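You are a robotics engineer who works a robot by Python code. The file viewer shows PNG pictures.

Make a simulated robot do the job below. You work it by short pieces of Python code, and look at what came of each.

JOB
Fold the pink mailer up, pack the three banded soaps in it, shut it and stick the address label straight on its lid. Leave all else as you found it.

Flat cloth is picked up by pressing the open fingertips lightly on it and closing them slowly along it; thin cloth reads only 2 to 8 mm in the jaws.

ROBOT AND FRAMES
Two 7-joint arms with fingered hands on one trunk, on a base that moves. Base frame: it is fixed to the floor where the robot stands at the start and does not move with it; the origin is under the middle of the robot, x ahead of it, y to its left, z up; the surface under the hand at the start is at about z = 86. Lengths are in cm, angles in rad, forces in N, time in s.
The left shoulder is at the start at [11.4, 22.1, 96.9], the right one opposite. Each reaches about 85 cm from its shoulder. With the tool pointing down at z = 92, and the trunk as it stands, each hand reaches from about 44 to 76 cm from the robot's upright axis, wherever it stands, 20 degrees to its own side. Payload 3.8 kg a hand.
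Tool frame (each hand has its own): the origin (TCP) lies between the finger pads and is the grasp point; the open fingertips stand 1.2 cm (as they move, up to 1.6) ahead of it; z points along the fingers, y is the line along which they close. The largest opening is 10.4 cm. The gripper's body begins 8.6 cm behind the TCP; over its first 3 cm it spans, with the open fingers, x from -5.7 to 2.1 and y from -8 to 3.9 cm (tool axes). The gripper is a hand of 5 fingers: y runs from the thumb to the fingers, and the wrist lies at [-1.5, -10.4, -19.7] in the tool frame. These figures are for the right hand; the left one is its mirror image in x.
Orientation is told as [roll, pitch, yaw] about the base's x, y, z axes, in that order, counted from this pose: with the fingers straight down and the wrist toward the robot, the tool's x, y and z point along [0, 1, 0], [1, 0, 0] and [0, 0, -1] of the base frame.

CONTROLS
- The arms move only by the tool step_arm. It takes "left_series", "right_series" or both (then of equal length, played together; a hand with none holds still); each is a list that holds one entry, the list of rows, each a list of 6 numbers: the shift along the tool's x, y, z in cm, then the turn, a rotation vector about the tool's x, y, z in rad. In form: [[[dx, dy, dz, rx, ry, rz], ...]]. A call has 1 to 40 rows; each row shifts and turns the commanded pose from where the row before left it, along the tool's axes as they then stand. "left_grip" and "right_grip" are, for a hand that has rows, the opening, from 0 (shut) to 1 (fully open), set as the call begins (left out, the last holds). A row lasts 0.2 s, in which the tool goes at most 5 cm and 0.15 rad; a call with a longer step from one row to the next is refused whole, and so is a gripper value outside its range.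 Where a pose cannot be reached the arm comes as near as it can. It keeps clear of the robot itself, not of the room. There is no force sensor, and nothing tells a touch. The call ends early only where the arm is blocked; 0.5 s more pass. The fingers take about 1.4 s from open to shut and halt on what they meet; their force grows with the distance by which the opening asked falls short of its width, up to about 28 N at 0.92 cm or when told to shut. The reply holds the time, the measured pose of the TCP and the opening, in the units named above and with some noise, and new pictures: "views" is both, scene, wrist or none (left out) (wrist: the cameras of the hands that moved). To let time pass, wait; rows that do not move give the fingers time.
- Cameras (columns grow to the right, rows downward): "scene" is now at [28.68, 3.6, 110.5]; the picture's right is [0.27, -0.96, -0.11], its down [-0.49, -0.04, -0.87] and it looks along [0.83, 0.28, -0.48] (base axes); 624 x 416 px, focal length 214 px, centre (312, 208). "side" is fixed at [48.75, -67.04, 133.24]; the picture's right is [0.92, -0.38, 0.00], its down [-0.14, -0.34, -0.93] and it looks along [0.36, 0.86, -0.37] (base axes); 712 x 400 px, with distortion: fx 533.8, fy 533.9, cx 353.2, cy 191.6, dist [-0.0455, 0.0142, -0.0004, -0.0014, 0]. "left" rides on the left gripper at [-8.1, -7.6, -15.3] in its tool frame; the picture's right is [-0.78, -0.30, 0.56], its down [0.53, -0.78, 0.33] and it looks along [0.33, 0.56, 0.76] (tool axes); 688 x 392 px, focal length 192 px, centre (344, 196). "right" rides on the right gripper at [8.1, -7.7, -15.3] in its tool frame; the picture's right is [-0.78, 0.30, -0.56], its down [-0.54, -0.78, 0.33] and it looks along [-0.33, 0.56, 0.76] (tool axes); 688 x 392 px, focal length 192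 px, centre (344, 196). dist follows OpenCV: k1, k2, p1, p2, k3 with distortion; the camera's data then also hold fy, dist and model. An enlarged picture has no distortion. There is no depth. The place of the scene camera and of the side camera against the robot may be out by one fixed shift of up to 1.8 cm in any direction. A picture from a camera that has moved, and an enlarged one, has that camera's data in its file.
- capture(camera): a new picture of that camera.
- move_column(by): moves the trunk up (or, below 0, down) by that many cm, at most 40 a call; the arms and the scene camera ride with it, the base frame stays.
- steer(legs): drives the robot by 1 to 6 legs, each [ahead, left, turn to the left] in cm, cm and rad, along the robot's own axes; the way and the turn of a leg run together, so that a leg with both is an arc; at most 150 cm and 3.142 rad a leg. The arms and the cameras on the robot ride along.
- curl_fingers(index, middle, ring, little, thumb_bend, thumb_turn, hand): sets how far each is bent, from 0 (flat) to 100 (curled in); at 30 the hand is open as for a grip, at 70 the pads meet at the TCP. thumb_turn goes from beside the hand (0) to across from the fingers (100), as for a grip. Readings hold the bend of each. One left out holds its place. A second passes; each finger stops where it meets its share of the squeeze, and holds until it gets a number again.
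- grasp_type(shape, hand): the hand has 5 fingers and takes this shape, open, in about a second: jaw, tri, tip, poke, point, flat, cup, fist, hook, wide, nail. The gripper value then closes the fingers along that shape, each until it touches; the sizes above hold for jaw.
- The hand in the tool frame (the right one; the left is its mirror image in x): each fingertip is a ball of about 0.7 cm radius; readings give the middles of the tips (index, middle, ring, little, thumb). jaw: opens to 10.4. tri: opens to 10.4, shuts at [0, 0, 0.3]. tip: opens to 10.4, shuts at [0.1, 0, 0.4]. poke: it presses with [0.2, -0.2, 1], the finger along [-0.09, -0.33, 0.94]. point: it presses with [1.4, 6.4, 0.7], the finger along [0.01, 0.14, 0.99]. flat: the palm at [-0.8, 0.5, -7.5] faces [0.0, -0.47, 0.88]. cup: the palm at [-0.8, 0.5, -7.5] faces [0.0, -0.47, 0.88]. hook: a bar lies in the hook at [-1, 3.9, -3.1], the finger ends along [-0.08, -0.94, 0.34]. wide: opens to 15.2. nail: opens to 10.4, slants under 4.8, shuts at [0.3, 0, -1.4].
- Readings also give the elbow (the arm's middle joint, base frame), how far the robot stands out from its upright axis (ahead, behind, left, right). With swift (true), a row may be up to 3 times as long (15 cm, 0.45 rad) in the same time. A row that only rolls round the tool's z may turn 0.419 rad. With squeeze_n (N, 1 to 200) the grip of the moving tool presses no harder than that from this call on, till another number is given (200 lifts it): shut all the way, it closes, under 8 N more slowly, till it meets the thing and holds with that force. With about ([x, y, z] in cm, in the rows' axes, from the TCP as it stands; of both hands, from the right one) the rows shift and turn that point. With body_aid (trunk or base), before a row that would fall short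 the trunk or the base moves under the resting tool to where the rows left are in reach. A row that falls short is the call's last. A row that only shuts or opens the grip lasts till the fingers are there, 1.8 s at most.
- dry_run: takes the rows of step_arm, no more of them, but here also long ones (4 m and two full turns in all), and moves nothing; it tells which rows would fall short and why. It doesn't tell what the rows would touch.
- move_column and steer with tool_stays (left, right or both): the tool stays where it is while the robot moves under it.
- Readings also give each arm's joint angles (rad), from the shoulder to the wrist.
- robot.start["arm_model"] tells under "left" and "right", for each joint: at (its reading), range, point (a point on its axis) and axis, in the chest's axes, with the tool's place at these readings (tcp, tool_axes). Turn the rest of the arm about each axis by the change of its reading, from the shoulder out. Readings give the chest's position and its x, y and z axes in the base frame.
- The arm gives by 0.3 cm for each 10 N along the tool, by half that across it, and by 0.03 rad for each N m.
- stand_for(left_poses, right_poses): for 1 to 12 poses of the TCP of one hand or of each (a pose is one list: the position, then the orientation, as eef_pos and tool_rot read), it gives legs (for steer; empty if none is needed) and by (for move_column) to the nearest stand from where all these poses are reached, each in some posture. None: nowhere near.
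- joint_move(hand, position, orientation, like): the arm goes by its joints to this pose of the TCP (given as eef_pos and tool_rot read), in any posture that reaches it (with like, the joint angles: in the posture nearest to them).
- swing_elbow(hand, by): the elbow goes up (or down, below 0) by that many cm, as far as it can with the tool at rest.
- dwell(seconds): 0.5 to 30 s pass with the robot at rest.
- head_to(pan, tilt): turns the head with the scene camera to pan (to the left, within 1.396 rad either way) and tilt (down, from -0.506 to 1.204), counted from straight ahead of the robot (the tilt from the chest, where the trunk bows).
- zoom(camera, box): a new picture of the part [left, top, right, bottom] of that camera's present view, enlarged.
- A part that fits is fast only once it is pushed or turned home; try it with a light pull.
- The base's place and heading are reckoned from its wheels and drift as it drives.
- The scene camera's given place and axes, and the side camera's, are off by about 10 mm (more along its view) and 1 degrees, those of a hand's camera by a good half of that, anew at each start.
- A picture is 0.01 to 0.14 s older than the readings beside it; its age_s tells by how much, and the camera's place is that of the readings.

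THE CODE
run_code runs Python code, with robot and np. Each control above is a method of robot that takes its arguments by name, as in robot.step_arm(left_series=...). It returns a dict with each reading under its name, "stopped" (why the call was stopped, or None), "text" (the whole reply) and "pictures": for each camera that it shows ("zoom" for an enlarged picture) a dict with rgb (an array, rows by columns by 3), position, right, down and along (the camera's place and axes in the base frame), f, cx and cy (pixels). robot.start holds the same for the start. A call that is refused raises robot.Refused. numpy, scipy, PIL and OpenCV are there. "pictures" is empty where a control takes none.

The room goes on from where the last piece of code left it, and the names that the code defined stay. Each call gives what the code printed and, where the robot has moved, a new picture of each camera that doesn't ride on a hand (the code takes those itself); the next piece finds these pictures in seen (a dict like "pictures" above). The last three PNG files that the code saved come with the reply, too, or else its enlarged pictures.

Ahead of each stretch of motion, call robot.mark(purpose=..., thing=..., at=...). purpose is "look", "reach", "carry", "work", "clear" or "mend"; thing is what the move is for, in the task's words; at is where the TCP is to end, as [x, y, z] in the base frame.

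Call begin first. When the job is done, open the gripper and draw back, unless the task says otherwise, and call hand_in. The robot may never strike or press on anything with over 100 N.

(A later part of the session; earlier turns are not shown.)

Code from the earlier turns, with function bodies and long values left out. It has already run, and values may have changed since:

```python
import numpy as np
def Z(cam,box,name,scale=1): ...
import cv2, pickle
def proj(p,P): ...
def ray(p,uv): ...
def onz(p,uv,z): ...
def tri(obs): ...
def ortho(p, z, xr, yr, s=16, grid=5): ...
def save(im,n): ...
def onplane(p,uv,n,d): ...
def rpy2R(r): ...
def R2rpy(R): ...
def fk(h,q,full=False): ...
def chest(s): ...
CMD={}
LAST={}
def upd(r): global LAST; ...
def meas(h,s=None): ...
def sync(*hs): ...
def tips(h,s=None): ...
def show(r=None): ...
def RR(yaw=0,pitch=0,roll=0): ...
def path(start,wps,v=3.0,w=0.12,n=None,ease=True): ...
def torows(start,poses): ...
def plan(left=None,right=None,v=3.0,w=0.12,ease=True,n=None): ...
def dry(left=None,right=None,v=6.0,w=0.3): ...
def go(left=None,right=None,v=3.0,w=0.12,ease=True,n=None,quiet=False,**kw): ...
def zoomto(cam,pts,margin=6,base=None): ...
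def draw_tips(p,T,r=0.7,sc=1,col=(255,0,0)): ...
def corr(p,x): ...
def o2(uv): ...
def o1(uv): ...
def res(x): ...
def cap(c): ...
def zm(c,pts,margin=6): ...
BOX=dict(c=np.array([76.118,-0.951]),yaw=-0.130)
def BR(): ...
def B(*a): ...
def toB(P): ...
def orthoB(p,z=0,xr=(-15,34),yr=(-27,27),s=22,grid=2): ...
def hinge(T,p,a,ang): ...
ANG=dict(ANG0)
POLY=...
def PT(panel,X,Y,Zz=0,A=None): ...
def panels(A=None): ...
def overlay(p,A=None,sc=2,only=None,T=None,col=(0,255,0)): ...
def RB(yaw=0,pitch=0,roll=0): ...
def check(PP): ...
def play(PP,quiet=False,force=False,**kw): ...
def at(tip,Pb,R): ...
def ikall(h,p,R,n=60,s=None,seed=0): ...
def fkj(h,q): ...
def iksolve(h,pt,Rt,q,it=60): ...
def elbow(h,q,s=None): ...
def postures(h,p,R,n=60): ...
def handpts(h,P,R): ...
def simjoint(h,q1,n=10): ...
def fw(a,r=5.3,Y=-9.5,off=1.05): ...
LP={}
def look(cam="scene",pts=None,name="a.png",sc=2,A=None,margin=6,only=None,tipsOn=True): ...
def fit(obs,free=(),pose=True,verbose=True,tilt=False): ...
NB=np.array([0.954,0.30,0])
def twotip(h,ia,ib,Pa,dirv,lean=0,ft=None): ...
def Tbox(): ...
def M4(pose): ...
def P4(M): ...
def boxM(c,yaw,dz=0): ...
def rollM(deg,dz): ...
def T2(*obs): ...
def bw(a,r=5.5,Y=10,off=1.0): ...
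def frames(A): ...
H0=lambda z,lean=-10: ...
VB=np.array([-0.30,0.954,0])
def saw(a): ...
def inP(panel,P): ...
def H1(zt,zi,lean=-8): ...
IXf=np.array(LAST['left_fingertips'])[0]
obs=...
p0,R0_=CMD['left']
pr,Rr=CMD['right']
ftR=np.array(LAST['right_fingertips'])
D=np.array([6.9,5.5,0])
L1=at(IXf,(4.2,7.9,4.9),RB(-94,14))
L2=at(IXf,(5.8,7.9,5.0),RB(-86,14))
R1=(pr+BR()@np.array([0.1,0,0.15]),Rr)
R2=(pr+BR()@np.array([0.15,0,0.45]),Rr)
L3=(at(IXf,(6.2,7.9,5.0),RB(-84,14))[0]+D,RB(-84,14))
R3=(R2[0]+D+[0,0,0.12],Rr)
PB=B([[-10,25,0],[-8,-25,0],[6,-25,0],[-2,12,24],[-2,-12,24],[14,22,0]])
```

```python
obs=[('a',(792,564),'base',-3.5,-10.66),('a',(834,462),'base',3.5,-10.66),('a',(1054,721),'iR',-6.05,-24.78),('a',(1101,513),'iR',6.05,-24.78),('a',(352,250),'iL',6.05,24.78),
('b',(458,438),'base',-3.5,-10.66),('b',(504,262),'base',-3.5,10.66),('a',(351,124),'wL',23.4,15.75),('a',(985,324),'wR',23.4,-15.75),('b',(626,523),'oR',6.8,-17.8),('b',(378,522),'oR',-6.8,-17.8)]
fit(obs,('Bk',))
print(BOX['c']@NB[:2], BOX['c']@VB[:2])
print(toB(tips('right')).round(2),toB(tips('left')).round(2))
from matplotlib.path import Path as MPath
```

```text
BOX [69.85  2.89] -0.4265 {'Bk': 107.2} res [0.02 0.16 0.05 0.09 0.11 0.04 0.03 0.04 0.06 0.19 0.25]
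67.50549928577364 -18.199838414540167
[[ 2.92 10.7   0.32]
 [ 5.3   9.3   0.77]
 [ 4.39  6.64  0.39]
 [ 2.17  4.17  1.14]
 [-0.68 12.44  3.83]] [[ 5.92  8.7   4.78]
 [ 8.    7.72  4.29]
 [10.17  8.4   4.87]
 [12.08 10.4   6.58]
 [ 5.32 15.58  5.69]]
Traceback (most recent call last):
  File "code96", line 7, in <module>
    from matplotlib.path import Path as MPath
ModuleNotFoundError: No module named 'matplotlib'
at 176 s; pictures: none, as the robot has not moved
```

```python
KN=np.array([[1.16,2.69,-8.0],[-1.1,2.9,-8.1],[-3.2,2.6,-8.2],[-5.0,1.6,-8.5]])
FL_=np.array([8.85,9.9,9.25,7.7])
def mir(h): return np.array([1 if h=='right' else -1,1,1.])
def spheres(h,ft):
    "tool-frame spheres (xyz,r) and names; ft = fingertips as read for that hand"
    m=mir(h); ft=np.array(ft,float)*m; S=[];N=[]
    def capsule(a,b,r0,r1,n):
        k=max(2,int(np.linalg.norm(np.array(b)-a)/0.5)+1)
        for t in np.linspace(0,1,k): S.append(np.r_[(np.array(a)*(1-t)+np.array(b)*t)*m,r0*(1-t)+r1*t]); N.append(n)
    for i,n in enumerate(['index','middle','ring','little']):
        a,b=KN[i],ft[i]; d=b-a; L=np.linalg.norm(d); hgt=0.42*np.sqrt(max(FL_[i]**2-L**2,0))
        out=np.array([0,d[2],-d[1]]); out/=np.linalg.norm(out)
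        pip=a+d*0.52+out*hgt
        capsule(a,pip,0.95,0.82,n); capsule(pip,b,0.8,0.62,n)
    a=np.array([1.3,-3.3,-10.3]); b=ft[4]; d=b-a; L=np.linalg.norm(d); hgt=0.42*np.sqrt(max(11.6**2-L**2,0))
    out=np.array([0.3,-d[2],d[1]]); out/=np.linalg.norm(out)
    mcp=a+d*0.45+out*hgt*0.9; ip=a+d*0.78+out*(hgt*0.7+0.3)
    capsule(a,mcp,1.8,1.1,'thumb'); capsule(mcp,ip,1.0,0.85,'thumb'); capsule(ip,b,0.8,0.65,'thumb')
    for x in (0.6,-1.8,-4.2): capsule([x,1.2,-9.0],[x*0.6-0.6,-4.2,-13.8],1.6,2.2,'palm')
    capsule([-1.5,-6.3,-15.8],[-1.5,-10.4,-19.7],3.7,4.3,'wrist')
    capsule([8.6,-8.3,-16.3],[9.2,-9.2,-17.6],2.4,2.4,'cam')
    return np.array(S),np.array(N)
def polydist(Q,poly):
    "Q: n x 3 in panel frame; plate from z=-0.25..0"
    poly=np.array(poly,float); n=len(poly); d=np.full(len(Q),1e9); ins=np.zeros(len(Q),bool)
    for i in range(n):
        a,b=poly[i],poly[(i+1)%n]; e=b-a; t=np.clip((Q[:,:2]-a)@e/(e@e),0,1)
        d=np.minimum(d,np.linalg.norm(Q[:,:2]-a-t[:,None]*e,axis=1))
        c=((a[1]>Q[:,1])!=(b[1]>Q[:,1]))&(Q[:,0]<a[0]+(Q[:,1]-a[1])*e[0]/(e[1] if e[1]!=0 else 1e-9)); ins^=c
    d[ins]=0
    return np.hypot(d,Q[:,2]+0.125)-0.125
def wsph(h,pose,ft=None):
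    S,N=spheres(h,LAST[h+'_fingertips'] if ft is None else ft); return pose[0]+S[:,:3]@pose[1].T,S[:,3],N
def gaps(h,pose,ft=None,A=None,lim=1.0,only=None,other=None):
    P,r,N=wsph(h,pose,ft); Pb=toB(P); T=frames({**ANG,**(A or {})}); out={}
    for k,poly in POLY.items():
        if only is not None and k not in only: continue
        Q=(np.c_[Pb,np.ones(len(Pb))]@np.linalg.inv(T[k]).T)[:,:3]; d=polydist(Q,poly)-r
        for n in set(N[d<lim]): out[k+':'+n]=round(float(d[N==n].min()),2)
    if only is None:
        e=np.maximum(57.3-P[:,:2]@NB[:2],0); dz=np.maximum(P[:,2]-86.15,0); d=np.hypot(e,dz)-r
        for n in set(N[d<lim]): out['bench:'+n]=round(float(d[N==n].min()),2)
    if other is not None:
        P2,r2,N2=wsph(*other); d=np.linalg.norm(P[:,None]-P2[None],axis=2)-r[:,None]-r2[None]; i,j=np.unravel_index(d.argmin(),d.shape)
        out['other %s/%s'%(N[i],N2[j])]=round(float(d.min()),1)
    return {str(k):v for k,v in out.items()}
def drawhand(p,sc,im,h,pose=None,ft=None,col=(255,255,0)):
    P,r,N=wsph(h,pose or meas(h),ft)
    for t,rr in zip(P[::2],r[::2]):
        uv=proj(p,t)*sc; d=(t-p["position"])@p["along"]
        if d>0 and abs(uv).max()<5000: cv2.circle(im,(int(uv[0]*8),int(uv[1]*8)),int(8*sc*rr*p["f"]/d),col,1,cv2.LINE_AA,3)
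    return im
print(gaps('left',meas('left')),gaps('right',meas('right')))
for l in 'ab':
    p,sc=LP[l]; im=overlay(p,None,sc); drawhand(p,sc,im,'left'); drawhand(p,sc,im,'right',col=(0,255,255)); save(im,l+'.png')
```

```text
{'Bk:index': -0.13, 'lid:index': 0.18, 'eBL:thumb': -0.18, 'eBL:index': 0.64, 'wL:index': 0.25} {'base:middle': 0.15, 'base:ring': -0.23, 'base:little': 0.52, 'base:index': -0.3, 'Bk:middle': 0.42, 'oL:index': 0.02, 'bench:middle': 0.43, 'bench:ring': 0.05, 'bench:little': 0.8, 'bench:index': -0.02}
at 176 s; pictures: a.png, b.png
```

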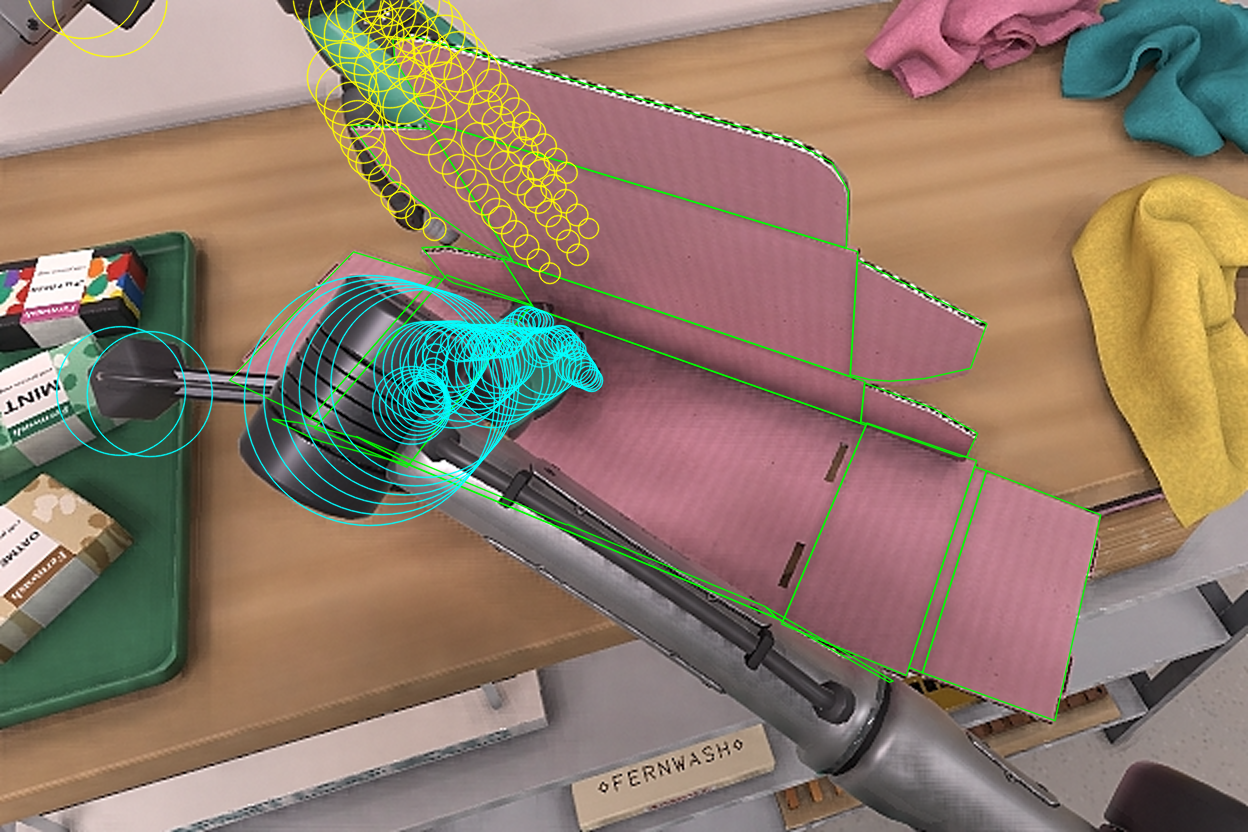

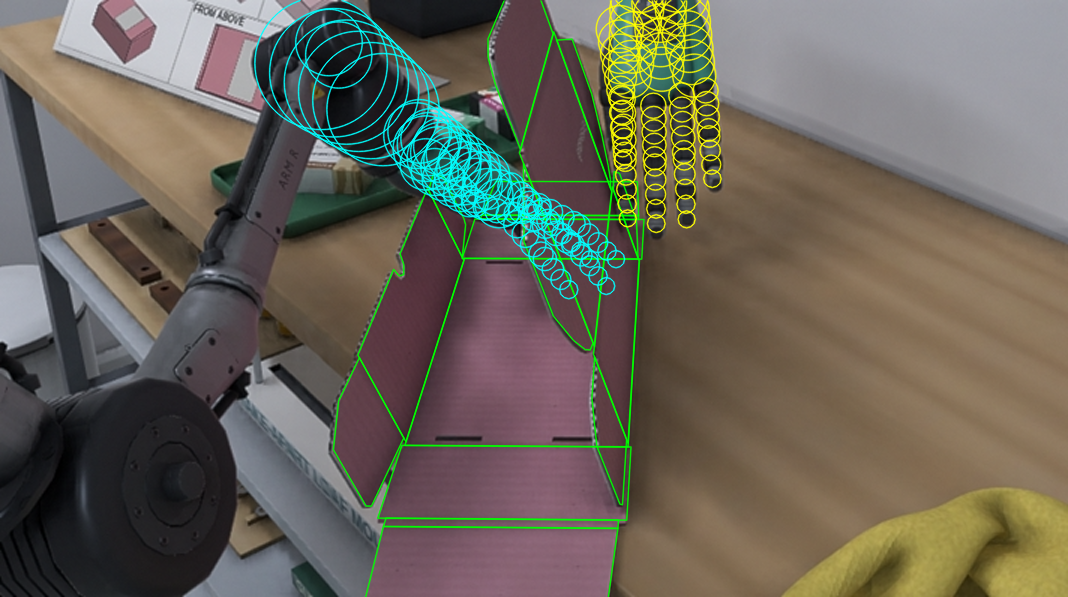

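```python
robot.mark(purpose="clear",thing="pink mailer: let the back wall go",at=list(map(float,at(IXf,(11.3,15.0,2.8),RB(-74,18))[0])))
W=[at(IXf,(8.6,9.6,4.3),RB(-84,12)),at(IXf,(10.2,12.3,3.3),RB(-80,12)),at(IXf,(11.4,15.0,2.7),RB(-74,18))]
dry(left=W)
r=upd(robot.curl_fingers(hand='left',middle=100,ring=100,little=100))
go(left=W,right=[(CMD['right'][0]+BR()@np.array([-0.3,0,-0.35]),CMD['right'][1])],v=1.4,w=0.07)
ANG['Bk']=62
print(np.array(LAST['left_fingertips']))
print(toB(tips('right')).round(2),toB(tips('left')).round(2))
PB=B([[-10,25,0],[-8,-25,0],[6,-25,0],[18,12,24],[18,-12,24],[14,22,0]])
look('scene',PB,'a.png'); look('side',B([[-8,-12,0],[16,-12,15],[16,25,15],[-8,25,0],[0,-25,0]]),'b.png',sc=1.5,margin=2)
```

```text
left hand would fall short: row 2 (row 2: joint 4 at its end (1 is at the shoulder); short by 2.0 cm and 0.087 rad; the last pose is in reach with the trunk moved by -15.0 cm; with body_aid the robot looks for a place from which the rows are in reach)
left fingertips at the last pose, as now bent (base frame): [[86.5, 12.0, 89.0], [88.6, 10.6, 88.4], [90.8, 10.9, 89.0], [93.2, 12.3, 90.8], [87.5, 18.7, 90.3]]
DRY: left hand would fall short: row 5 (row 5: the arm is stretched; short by 0.6 cm and 0.017 rad; the last pose is in reach with the trunk moved by -15.0 cm; with body_aid the robot looks for a place from which the rows are in reach)
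left fingertips at the last pose, as now bent (base frame): [[86.4, 10.9, 89.7], [89.5, 16.8, 87.4], [91.6, 17.0, 88.1], [94.2, 16.8, 89.9], [87.5, 18.7, 90.3]]
right fingertips at the last pose, as now bent (base frame): [[76.8, 11.5, 86.4], [78.5, 9.1, 86.8], [76.6, 7.2, 86.4], [73.6, 5.8, 87.2], [74.4, 14.6, 89.9]]
Traceback (most recent call last):
  File "code98", line 6, in <module>
    go(left=W,right=[(CMD['right'][0]+BR()@np.array([-0.3,0,-0.35]),CMD['right'][1])],v=1.4,w=0.07)
    ~~^^^^^^^^^^^^^^^^^^^^^^^^^^^^^^^^^^^^^^^^^^^^^^^^^^^^^^^^^^^^^^^^^^^^^^^^^^^^^^^^^^^^^^^^^^^^^
  File "code12", line 39, in go
    return play(plan(left,right,v,w,ease,n),quiet,**kw)
  File "code28", line 10, in play
    if not force and not check(PP): raise RuntimeError("not in reach")
                                    ^^^^^^^^^^^^^^^^^^^^^^^^^^^^^^^^^^
RuntimeError: not in reach
at 177 s; pictures: scene, side
```

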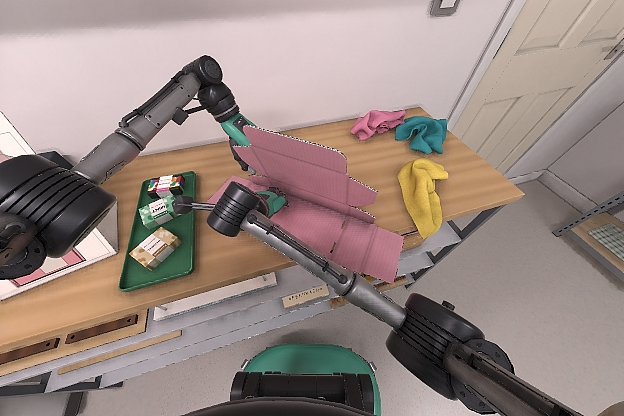

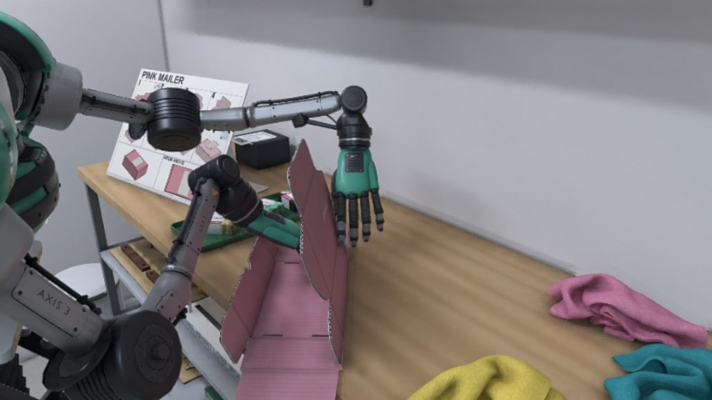

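```python
W=[at(IXf,(8.8,9.8,4.3),RB(-78,13)),at(IXf,(10.5,12.4,3.4),RB(-72,14)),at(IXf,(11.7,15.0,2.8),RB(-68,18))]
go(left=W,right=[(CMD['right'][0]+BR()@np.array([-0.3,0,-0.35]),CMD['right'][1])],v=1.4,w=0.07)
ANG['Bk']=62
print(np.array(LAST['left_fingertips']))
print(toB(tips('right')).round(2),toB(tips('left')).round(2))
PB=B([[-10,25,0],[-8,-25,0],[6,-25,0],[18,12,24],[18,-12,24],[14,22,0]])
look('scene',PB,'a.png'); look('side',B([[-8,-12,0],[16,-12,15],[16,25,15],[-8,25,0],[0,-25,0]]),'b.png',sc=1.5,margin=2)
```

```text
t 178.9 stopped: None
left [88.28, 21.47, 89.82] [0.002, 0.313, -1.613] err [-0.04 -0.02 -0.06] gap 5.63 bend [0.0, 89.0, 89.0, 91.0, 100.0, 93.0] elbow [57.45, 27.18, 114.44] q [1.32, 0.22, -0.82, 0.45, 1.17, -1.52, -1.5]
right [68.28, 11.25, 85.59] [0.002, 0.027, -0.104] err [0.02 0.02 0.19] gap 3.72 bend [10.0, 0.0, 8.0, 28.0, 72.0, 6.0] elbow [44.31, -17.63, 97.25] q [0.58, -0.02, -1.05, 1.66, -0.13, -1.67, 1.12]
[[-1.21  9.52 -2.31]
 [ 0.94 -2.14 -3.39]
 [ 2.28 -2.39 -3.9 ]
 [ 3.98 -2.15 -4.9 ]
 [-1.08  2.4  -1.36]]
[[ 2.96 10.9   0.42]
 [ 5.32  9.5   0.53]
 [ 4.55  6.87  0.44]
 [ 2.16  4.21  0.99]
 [-0.7  12.48  3.7 ]] [[11.63 15.03  2.65]
 [ 9.58 25.81  7.28]
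 [10.8  26.38  7.84]
 [12.57 26.52  8.72]
 [ 9.1  21.63  3.94]]
at 179 s; pictures: scene, side, a.png, b.png
```

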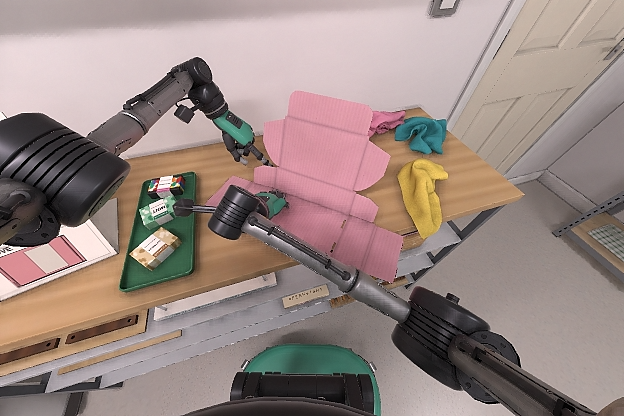

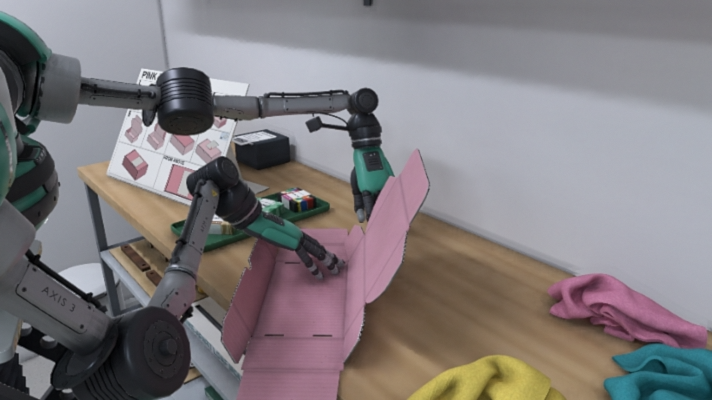

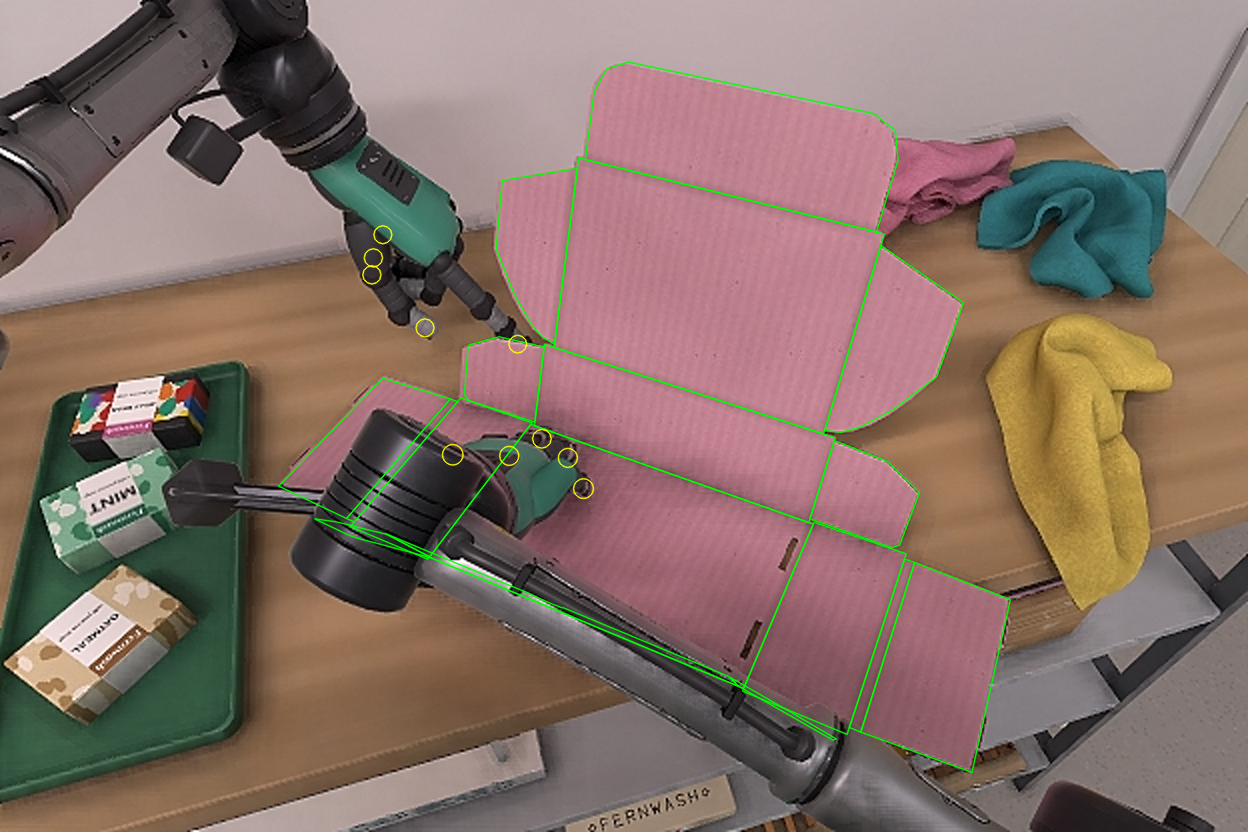

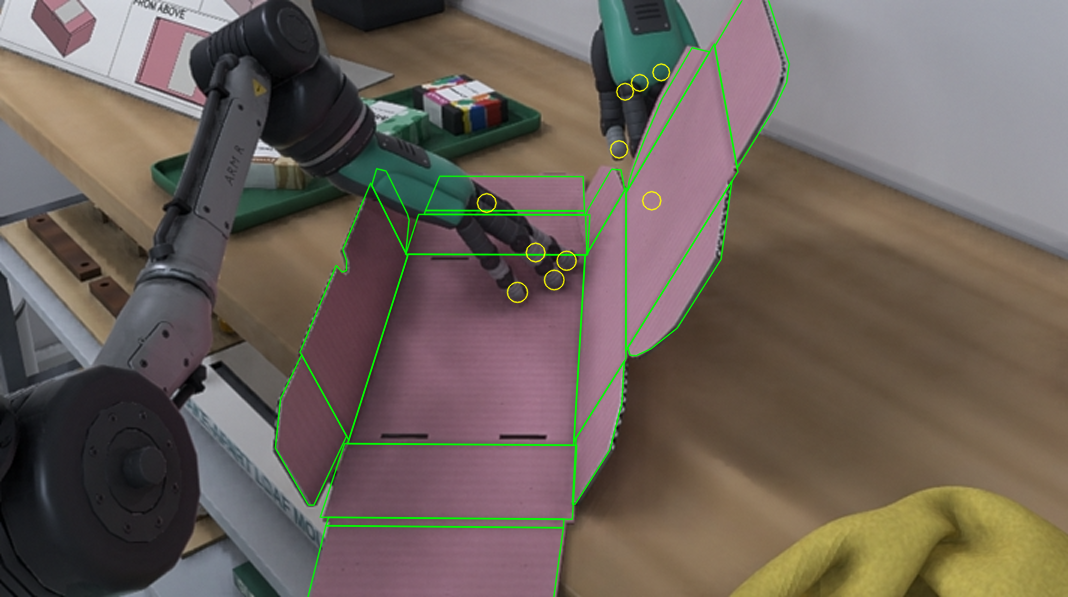

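```python
ANG.update(Bk=62,eBL=3,oR=0)
def earpt(k,e,l,r,off,A=None):
    sx=1 if k[1]=='B' else -1; sy=1 if k[2]=='L' else -1
    return PT(k,sx*(6.62+r),sy*(11+l),-off,{**(A or {}),k:e})
def earpose(h,tip,k,e,R,l=4.2,r=3.2,pen=0,ft=None,A=None,part='index'):
    off=3.0
    while off>0.5:
        w=at(tip,earpt(k,e,l,r,off,A),R); g=gaps(h,w,ft,{**(A or {}),k:e},lim=9,only=[k])[k+':'+part]
        if g<0.03: break
        off-=max(g*0.8,0.03)
    return at(tip,earpt(k,e,l,r,off-pen,A),R)
ftR=np.array(LAST['right_fingertips']); MIDr=ftR[1].copy()
Rh=RB(12,3)
HR=at(MIDr,(4.4,0.3,0.45),Rh)
print(toB(HR[0]+ftR@HR[1].T).round(2),gaps('right',HR))
WB=[]
for e,yw,pt,pen in ((3,-68,20,0),(25,-70,22,0.1),(50,-72,24,0.2),(75,-75,25,0.3),(100,-78,25,0.4),(125,-80,25,0.6),(146,-82,25,0.9)):
    R=RB(yw,pt); w0=earpose('left',IXf,'eBL',e,R); w=earpose('left',IXf,'eBL',e,R,pen=pen); WB.append(w)
    print(e,toB(w[0]+R@IXf).round(2),gaps('left',w0,A=dict(eBL=e),other=('right',HR)),gaps('right',HR,A=dict(eBL=e),only=['eBL'],lim=2))
dry(left=WB)
```

```text
[[ 2.21  1.96  0.38]
 [ 4.4   0.3   0.45]
 [ 3.34 -2.23  0.41]
 [ 0.67 -4.59  1.04]
 [-1.17  3.96  3.74]] {'base:middle': -0.17, 'base:ring': -0.21, 'base:little': 0.42, 'base:index': -0.24, 'F:thumb': 0.66, 'bench:middle': 0.11, 'bench:ring': 0.07, 'bench:little': 0.7, 'bench:index': 0.04}
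3 [10.28 15.33  1.68] {'eBL:index': 0.0, 'other index/index': 14.5} {}
25 [ 7.9  15.52  2.94] {'eBL:index': 0.01, 'other index/thumb': 13.6} {}
50 [ 5.72 14.29  4.1 ] {'eBL:index': 0.02, 'other index/thumb': 11.4} {}
75 [ 4.66 12.59  4.67] {'eBL:index': 0.02, 'other index/thumb': 9.5} {}
100 [ 4.41 10.68  4.8 ] {'eBL:index': 0.02, 'other index/thumb': 7.8} {}
125 [4.97 8.78 4.5 ] {'eBL:index': 0.02, 'other index/thumb': 6.7} {}
146 [6.08 7.49 3.91] {'eBL:index': 0.02, 'wL:little': 0.85, 'other index/thumb': 6.5} {}
every row is in reach
left fingertips at the last pose, as now bent (base frame): [[78.5, 7.2, 90.2], [83.5, 16.2, 96.1], [84.7, 15.9, 96.7], [86.2, 14.9, 97.5], [80.4, 13.8, 92.4]]
at 179 s; pictures: scene, side
```

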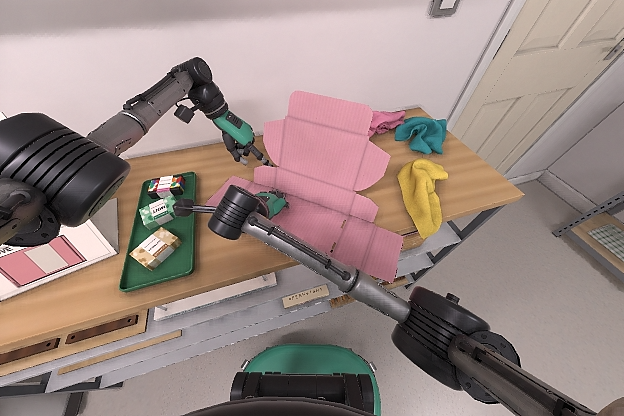

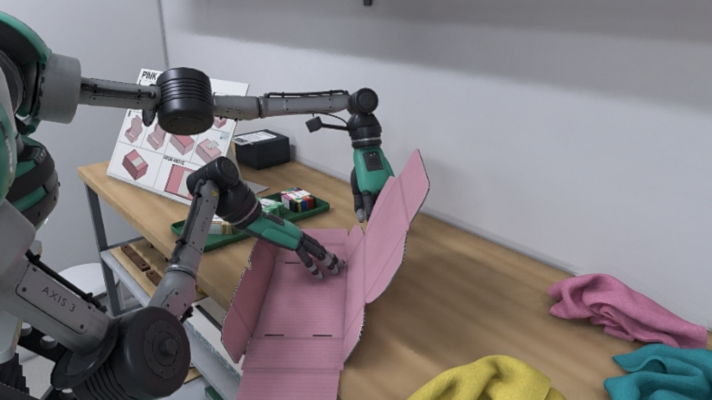

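```python
WB=[]
for e,l,r_,yw,pt,pen in ((3,3.2,3.8,-68,19,0),(25,3.5,3.4,-70,22,0.1),(50,4.0,3.2,-72,24,0.2),(75,4.2,3.2,-74,25,0.3),(100,4.3,3.2,-75,25,0.4),(125,4.4,3.2,-76,25,0.6),(146,4.4,3.2,-77,25,0.9)):
    R=RB(yw,pt); w0=earpose('left',IXf,'eBL',e,R,l,r_); w=earpose('left',IXf,'eBL',e,R,l,r_,pen=pen); WB.append(w)
    print(e,toB(w[0]+R@IXf).round(2),gaps('left',w0,A=dict(eBL=e)))
pr,Rr=CMD['right']
robot.mark(purpose="reach",thing="pink mailer: hold its floor down in the middle",at=list(map(float,HR[0])))
go(right=[(pr+[0,0,1.3],Rr),at(MIDr,(4.5,0.5,1.6),Rh),at(MIDr,(4.5,0.3,0.6),Rh)],v=2.5,quiet=True)
go(right=[at(MIDr,(4.5,0.3,-0.4),Rh)],v=0.5)
print(toB(tips('right')).round(2))
robot.mark(purpose="work",thing="pink mailer: fold the left back ear in",at=list(map(float,WB[-1][0])))
go(left=WB[:5],v=1.4,w=0.08)
ANG['eBL']=100
print(toB(tips('left')).round(2)[0])
PL=B([[-10,20,0],[-10,0,0],[12,0,8],[12,20,8],[0,25,0]])
look('scene',PL,'a.png',margin=3); look('side',PL,'b.png',sc=1.5,margin=2); look('right',B([[0,18,0],[10,18,8],[10,4,8],[0,4,0]]),'d.png',sc=1.5,margin=2)
```

```text
3 [10.59 14.33  2.19] {'eBL:index': 0.01}
25 [ 8.32 14.91  2.95] {'eBL:index': 0.02}
50 [ 5.87 14.18  4.02] {'eBL:index': 0.02}
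75 [ 4.66 12.59  4.67] {'eBL:index': 0.02}
100 [ 4.32 10.66  4.85] {'eBL:index': 0.02}
125 [4.83 8.66 4.58] {'eBL:index': 0.01}
146 [5.99 7.32 3.96] {'eBL:index': 0.02}
t 181.7 stopped: None
left [88.25, 21.4, 89.87] [0.003, 0.313, -1.613] err [-0.07 -0.09 -0.01] gap 5.76 bend [0.0, 100.0, 100.0, 100.0, 100.0, 93.0] elbow [57.21, 27.38, 114.22] q [1.31, 0.22, -0.82, 0.46, 1.17, -1.52, -1.49]
right [63.9, 4.3, 85.54] [0.002, 0.024, -0.213] err [-0.08 -0.08  0.61] gap 3.75 bend [11.0, 0.0, 7.0, 28.0, 72.0, 6.0] elbow [40.75, -23.37, 95.49] q [0.45, 0.17, -1.04, 1.96, -0.18, -1.79, 1.19]
[[ 2.25  1.75  0.43]
 [ 4.56  0.15  0.69]
 [ 3.55 -2.4   0.5 ]
 [ 0.7  -4.68  0.96]
 [-1.25  3.84  3.67]]
t 184.7 stopped: None
left [80.95, 20.25, 93.01] [-0.002, 0.436, -1.732] err [-0.01  0.08 -0.11] gap 6.32 bend [0.0, 100.0, 100.0, 100.0, 100.0, 93.0] elbow [53.36, 34.9, 110.03] q [1.12, 0.49, -0.87, 1.23, 1.18, -1.71, -1.18]
right [63.94, 4.42, 85.43] [0.004, 0.024, -0.211] err [-0.04  0.04  0.5 ] gap 3.77 bend [10.0, 0.0, 7.0, 28.0, 72.0, 6.0] elbow [40.8, -23.36, 95.12] q [0.44, 0.17, -1.04, 1.95, -0.18, -1.78, 1.19]
[3.82 9.85 5.13]
at 187 s; pictures: scene, side, a.png, b.png, d.png
```

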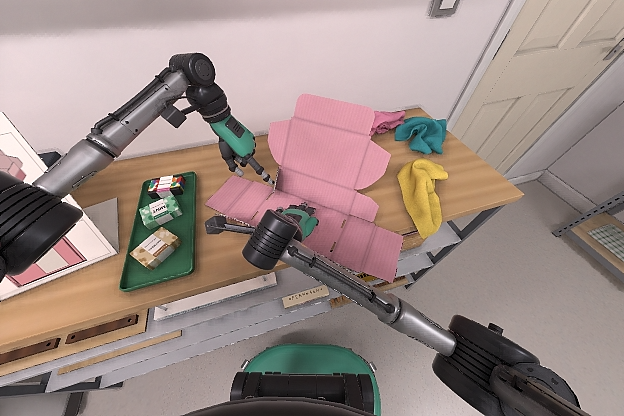

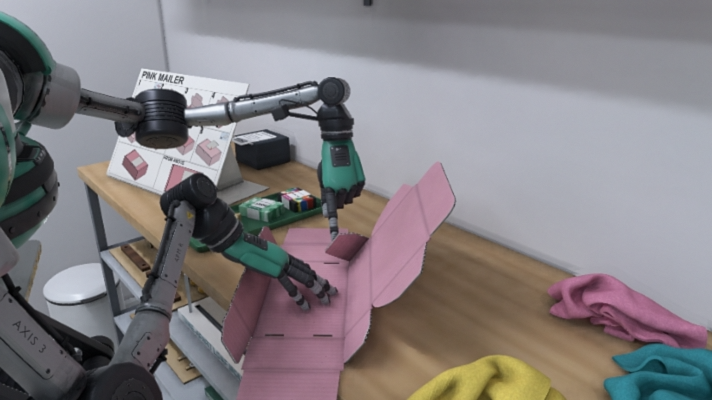

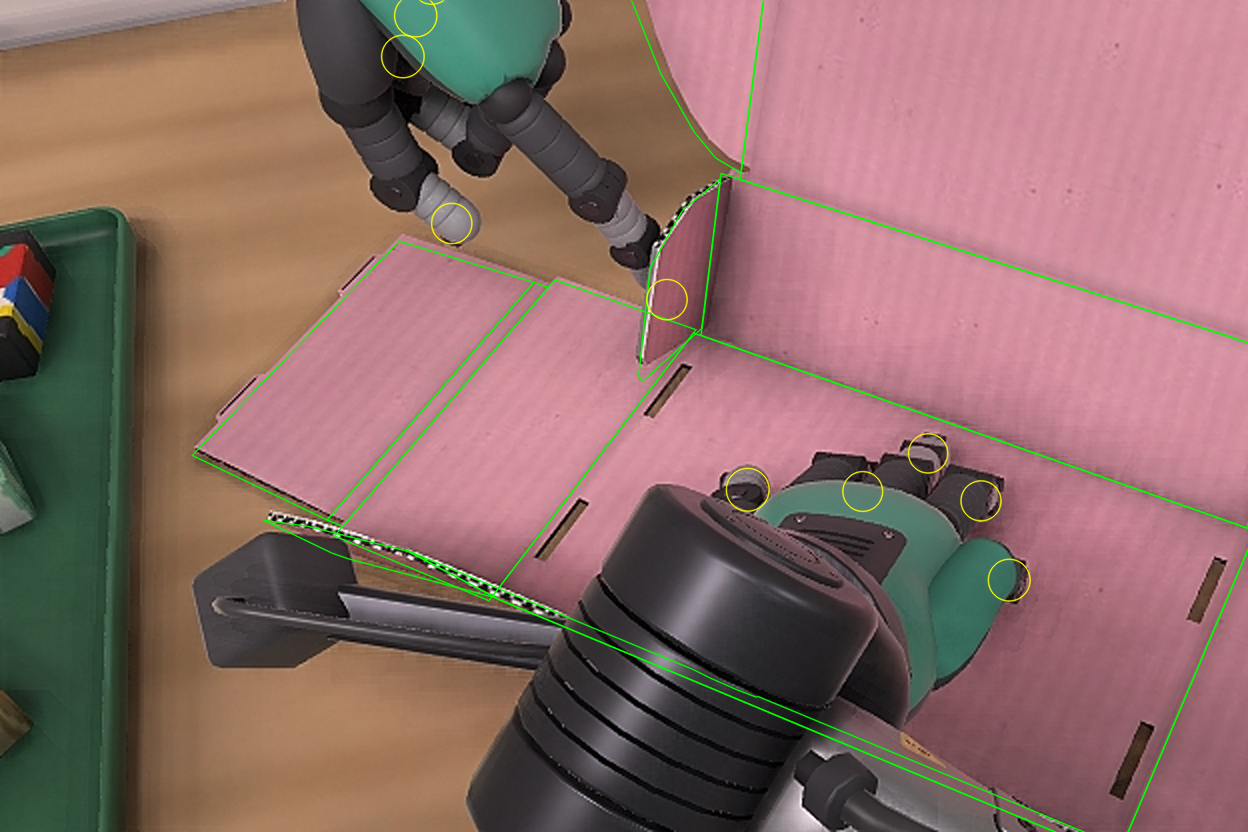

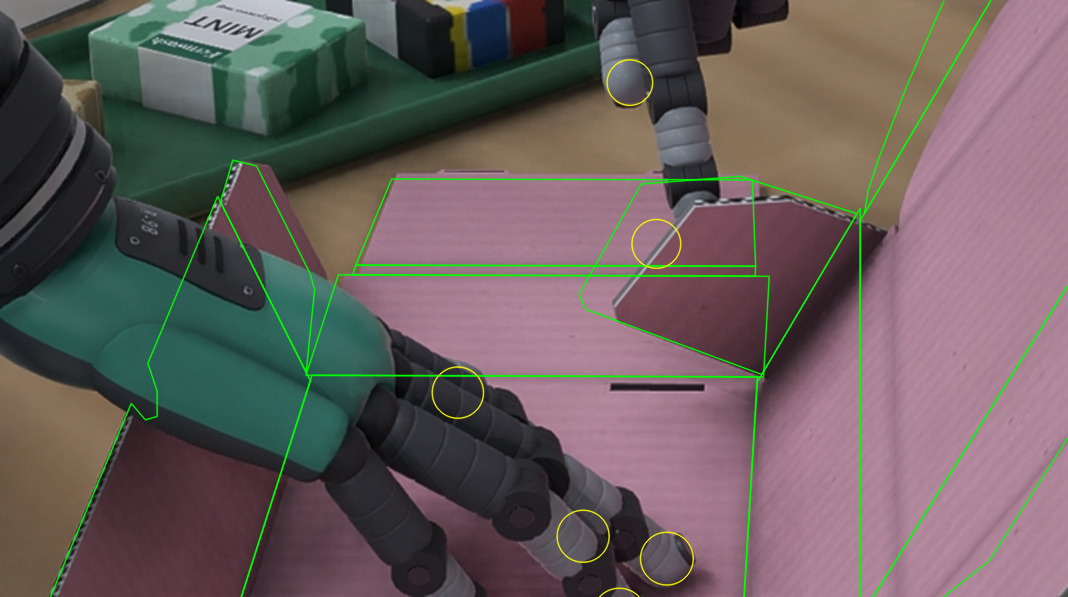

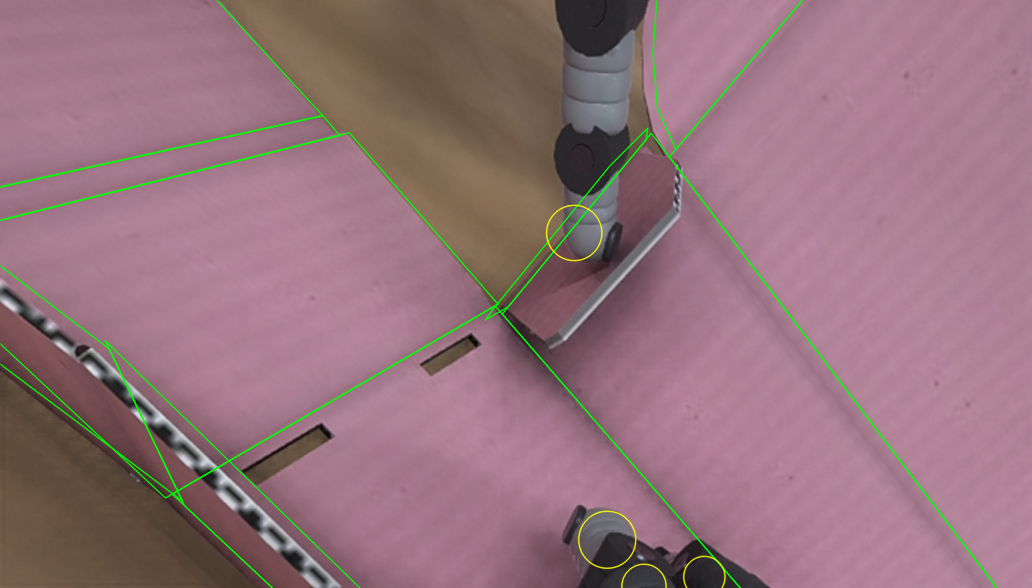

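```python
fit([('b',(694,204),'eBL',11.3,17.2),('b',(614,305),'eBL',7.3,17.2),('b',(790,197),'eBL',12.65,14.7),('b',(888,231),'Bk',13.1,11),('d',(680,213),'eBL',11.3,17.2),('d',(560,341),'eBL',7.3,17.2),('a',(730,176),'Bk',13.1,11),('a',(641,360),'eBL',7.3,17.2)],('Bk','eBL'),pose=False)
print(np.array(LAST['left_fingertips'])[0],IXf, toB(CMD['left'][0]+CMD['left'][1]@IXf).round(2), gaps('left',meas('left')), inP('eBL',tips('left')[0]))
for w in WB[5:]: print(toB(w[0]+w[1]@IXf).round(2))
```

```text
BOX [69.85  2.89] -0.4265 {'Bk': 53.6, 'eBL': 112.3} res [0.29 0.31 0.28 0.22 0.49 0.45 0.26 1.37]
[-1.9  10.05 -3.08] [-1.19  9.56 -2.42] [ 4.32 10.66  4.85] {'eBL:index': 0.08} [ 9.09 16.33 -0.95]
[4.83 8.66 4.58]
[5.99 7.32 3.96]
at 187 s; pictures: none, as the robot has not moved
```

```python
WB2=[]
for e,a,yw,pen in ((128,51,-75,0.2),(146,48,-75,0.4)):
    R=RB(yw,25); w0=earpose('left',IXf,'eBL',e,R,4.5,3.0,A=dict(Bk=a)); w=earpose('left',IXf,'eBL',e,R,4.5,3.0,pen=pen,A=dict(Bk=a)); WB2.append(w)
    print(e,toB(w[0]+R@IXf).round(2),gaps('left',w0,A=dict(eBL=e,Bk=a)))
go(left=WB2,v=1.0,w=0.08)
ANG.update(eBL=145,Bk=49)
print(toB(tips('left')).round(2)[0])
look('scene',PL,'a.png',margin=3); look('side',PL,'b.png',sc=1.5,margin=2); look('right',B([[0,18,0],[10,18,8],[10,4,8],[0,4,0]]),'d.png',sc=1.5,margin=2)
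```

```text
128 [5.28 9.01 4.95] {'eBL:index': 0.02}
146 [6.48 7.52 4.17] {'eBL:index': 0.02}
t 188.4 stopped: None
left [81.77, 16.06, 92.5] [-0.003, 0.432, -1.736] err [ 0.15 -0.36  0.06] gap 6.39 bend [0.0, 100.0, 100.0, 100.0, 100.0, 93.0] elbow [54.67, 32.1, 110.14] q [1.14, 0.39, -0.89, 1.15, 1.15, -1.68, -1.16]
right [64.01, 4.36, 85.28] [0.001, 0.029, -0.211] err [ 0.03 -0.02  0.35] gap 3.75 bend [9.0, 0.0, 7.0, 28.0, 72.0, 6.0] elbow [40.83, -23.34, 95.11] q [0.44, 0.17, -1.04, 1.95, -0.18, -1.78, 1.19]
[6.76 6.44 4.65]
at 190 s; pictures: scene, side, a.png, b.png, d.png
```

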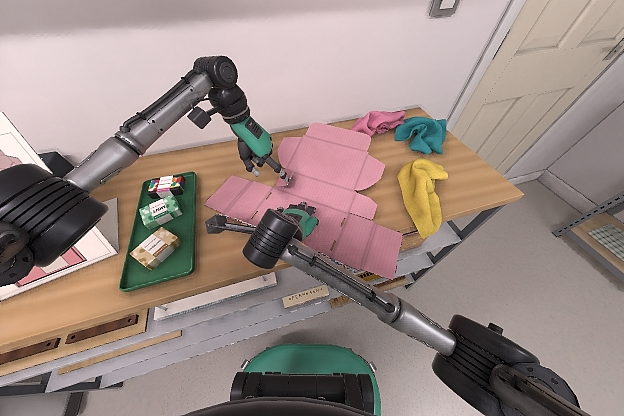

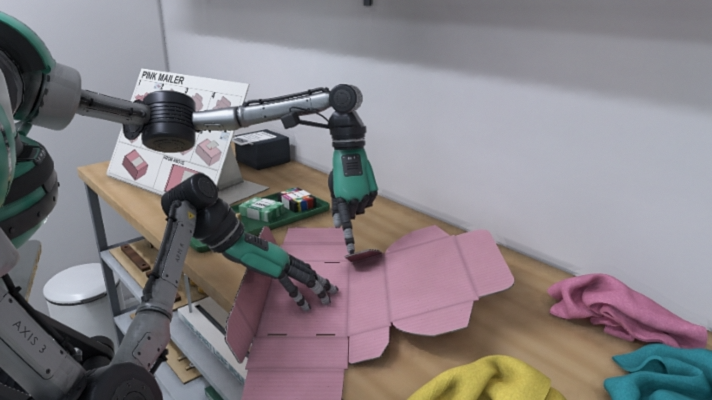

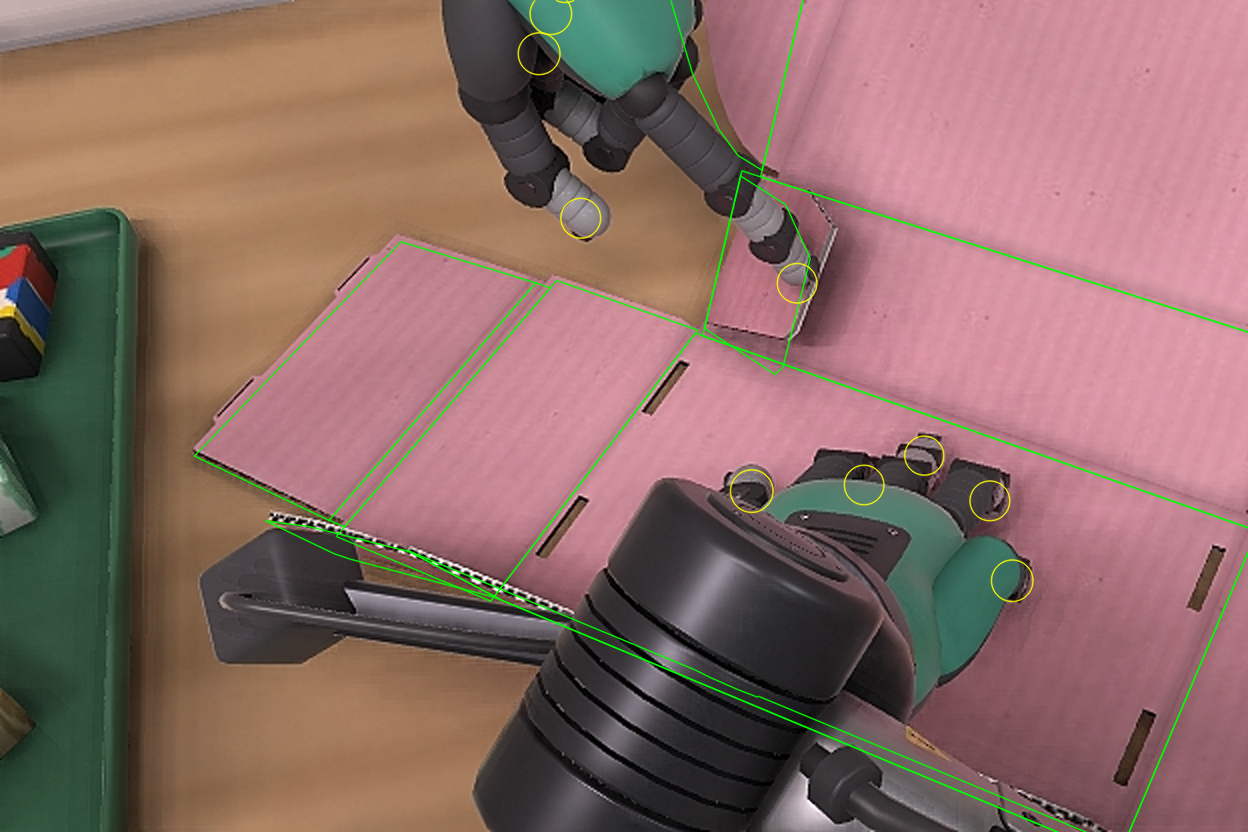

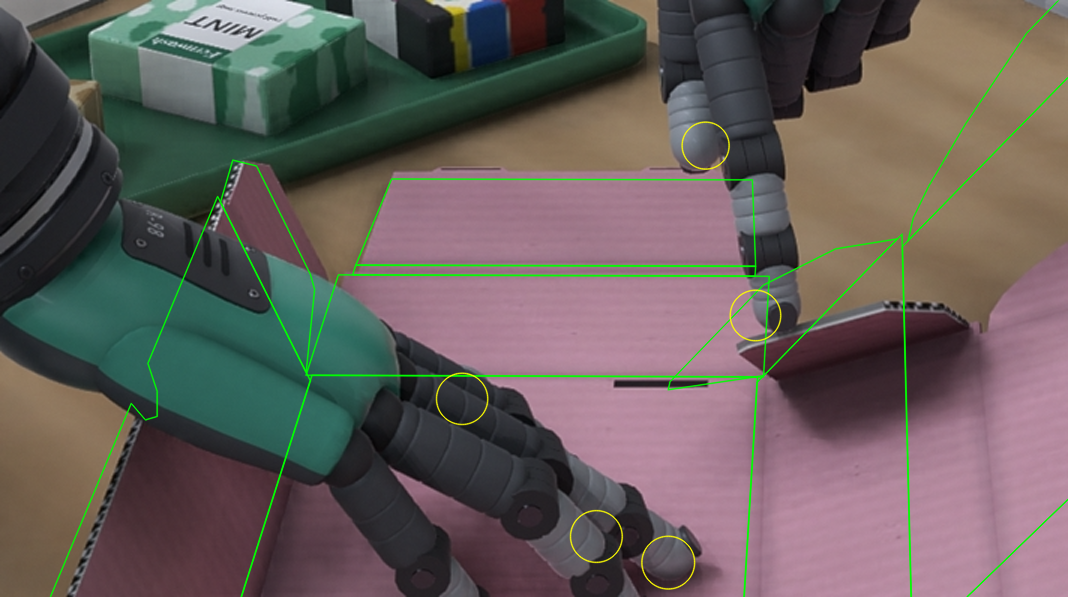

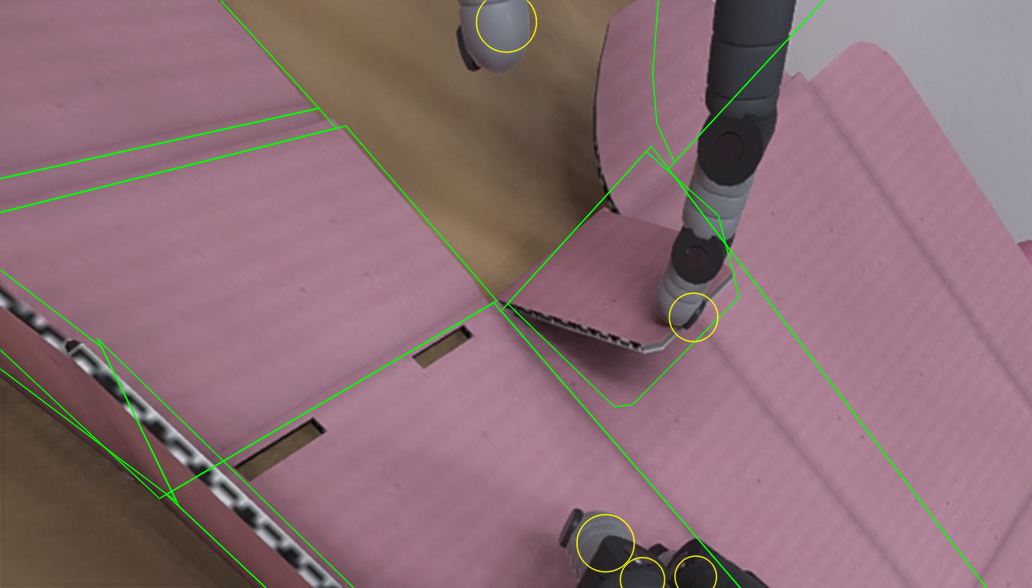

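```python
fit([('b',(887,303),'eBL',11.3,17.2),('b',(738,347),'eBL',7.3,17.2),('b',(943,304),'eBL',12.65,14.7),('b',(980,327),'Bk',13.1,11),('d',(660,345),'eBL',7.3,17.2),('a',(836,226),'eBL',11.3,17.2),('a',(800,334),'eBL',7.3,17.2),('a',(768,175),'Bk',13.1,11)],('Bk','eBL'),pose=False)
R=RB(-75,25)
W=[at(IXf,(5.0,9.0,5.4),R),at(IXf,(4.0,12.0,5.8),R),at(IXf,(1.5,15.8,6.5),RB(-80,25))]
robot.mark(purpose="clear",thing="pink mailer: let the left back ear go",at=list(map(float,W[-1][0])))
go(left=W,v=2.0)
ANG.update(eBL=65,Bk=50)
look('scene',PB,'a.png',margin=3); look('side',PL,'b.png',sc=1.5,margin=2); look('right',B([[0,18,0],[10,18,8],[10,4,8],[0,4,0]]),'d.png',sc=1.5,margin=2)
```

```text
BOX [69.85  2.89] -0.4265 {'Bk': 18.4, 'eBL': 142.4} res [0.57 0.22 0.4  0.45 0.48 0.37 0.67 0.85]
t 192.0 stopped: None
left [81.48, 25.72, 94.79] [0.001, 0.432, -1.824] err [ 0.16 -0.02  0.01] gap 5.75 bend [0.0, 100.0, 100.0, 100.0, 100.0, 93.0] elbow [52.69, 36.73, 111.46] q [1.14, 0.57, -0.83, 1.2, 1.22, -1.76, -1.37]
right [64.03, 4.39, 85.34] [0.0, 0.034, -0.212] err [0.05 0.01 0.41] gap 3.69 bend [8.0, 0.0, 7.0, 28.0, 72.0, 6.0] elbow [40.83, -23.34, 95.11] q [0.44, 0.17, -1.04, 1.95, -0.18, -1.79, 1.19]
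at 192 s; pictures: scene, side, a.png, b.png, d.png
```

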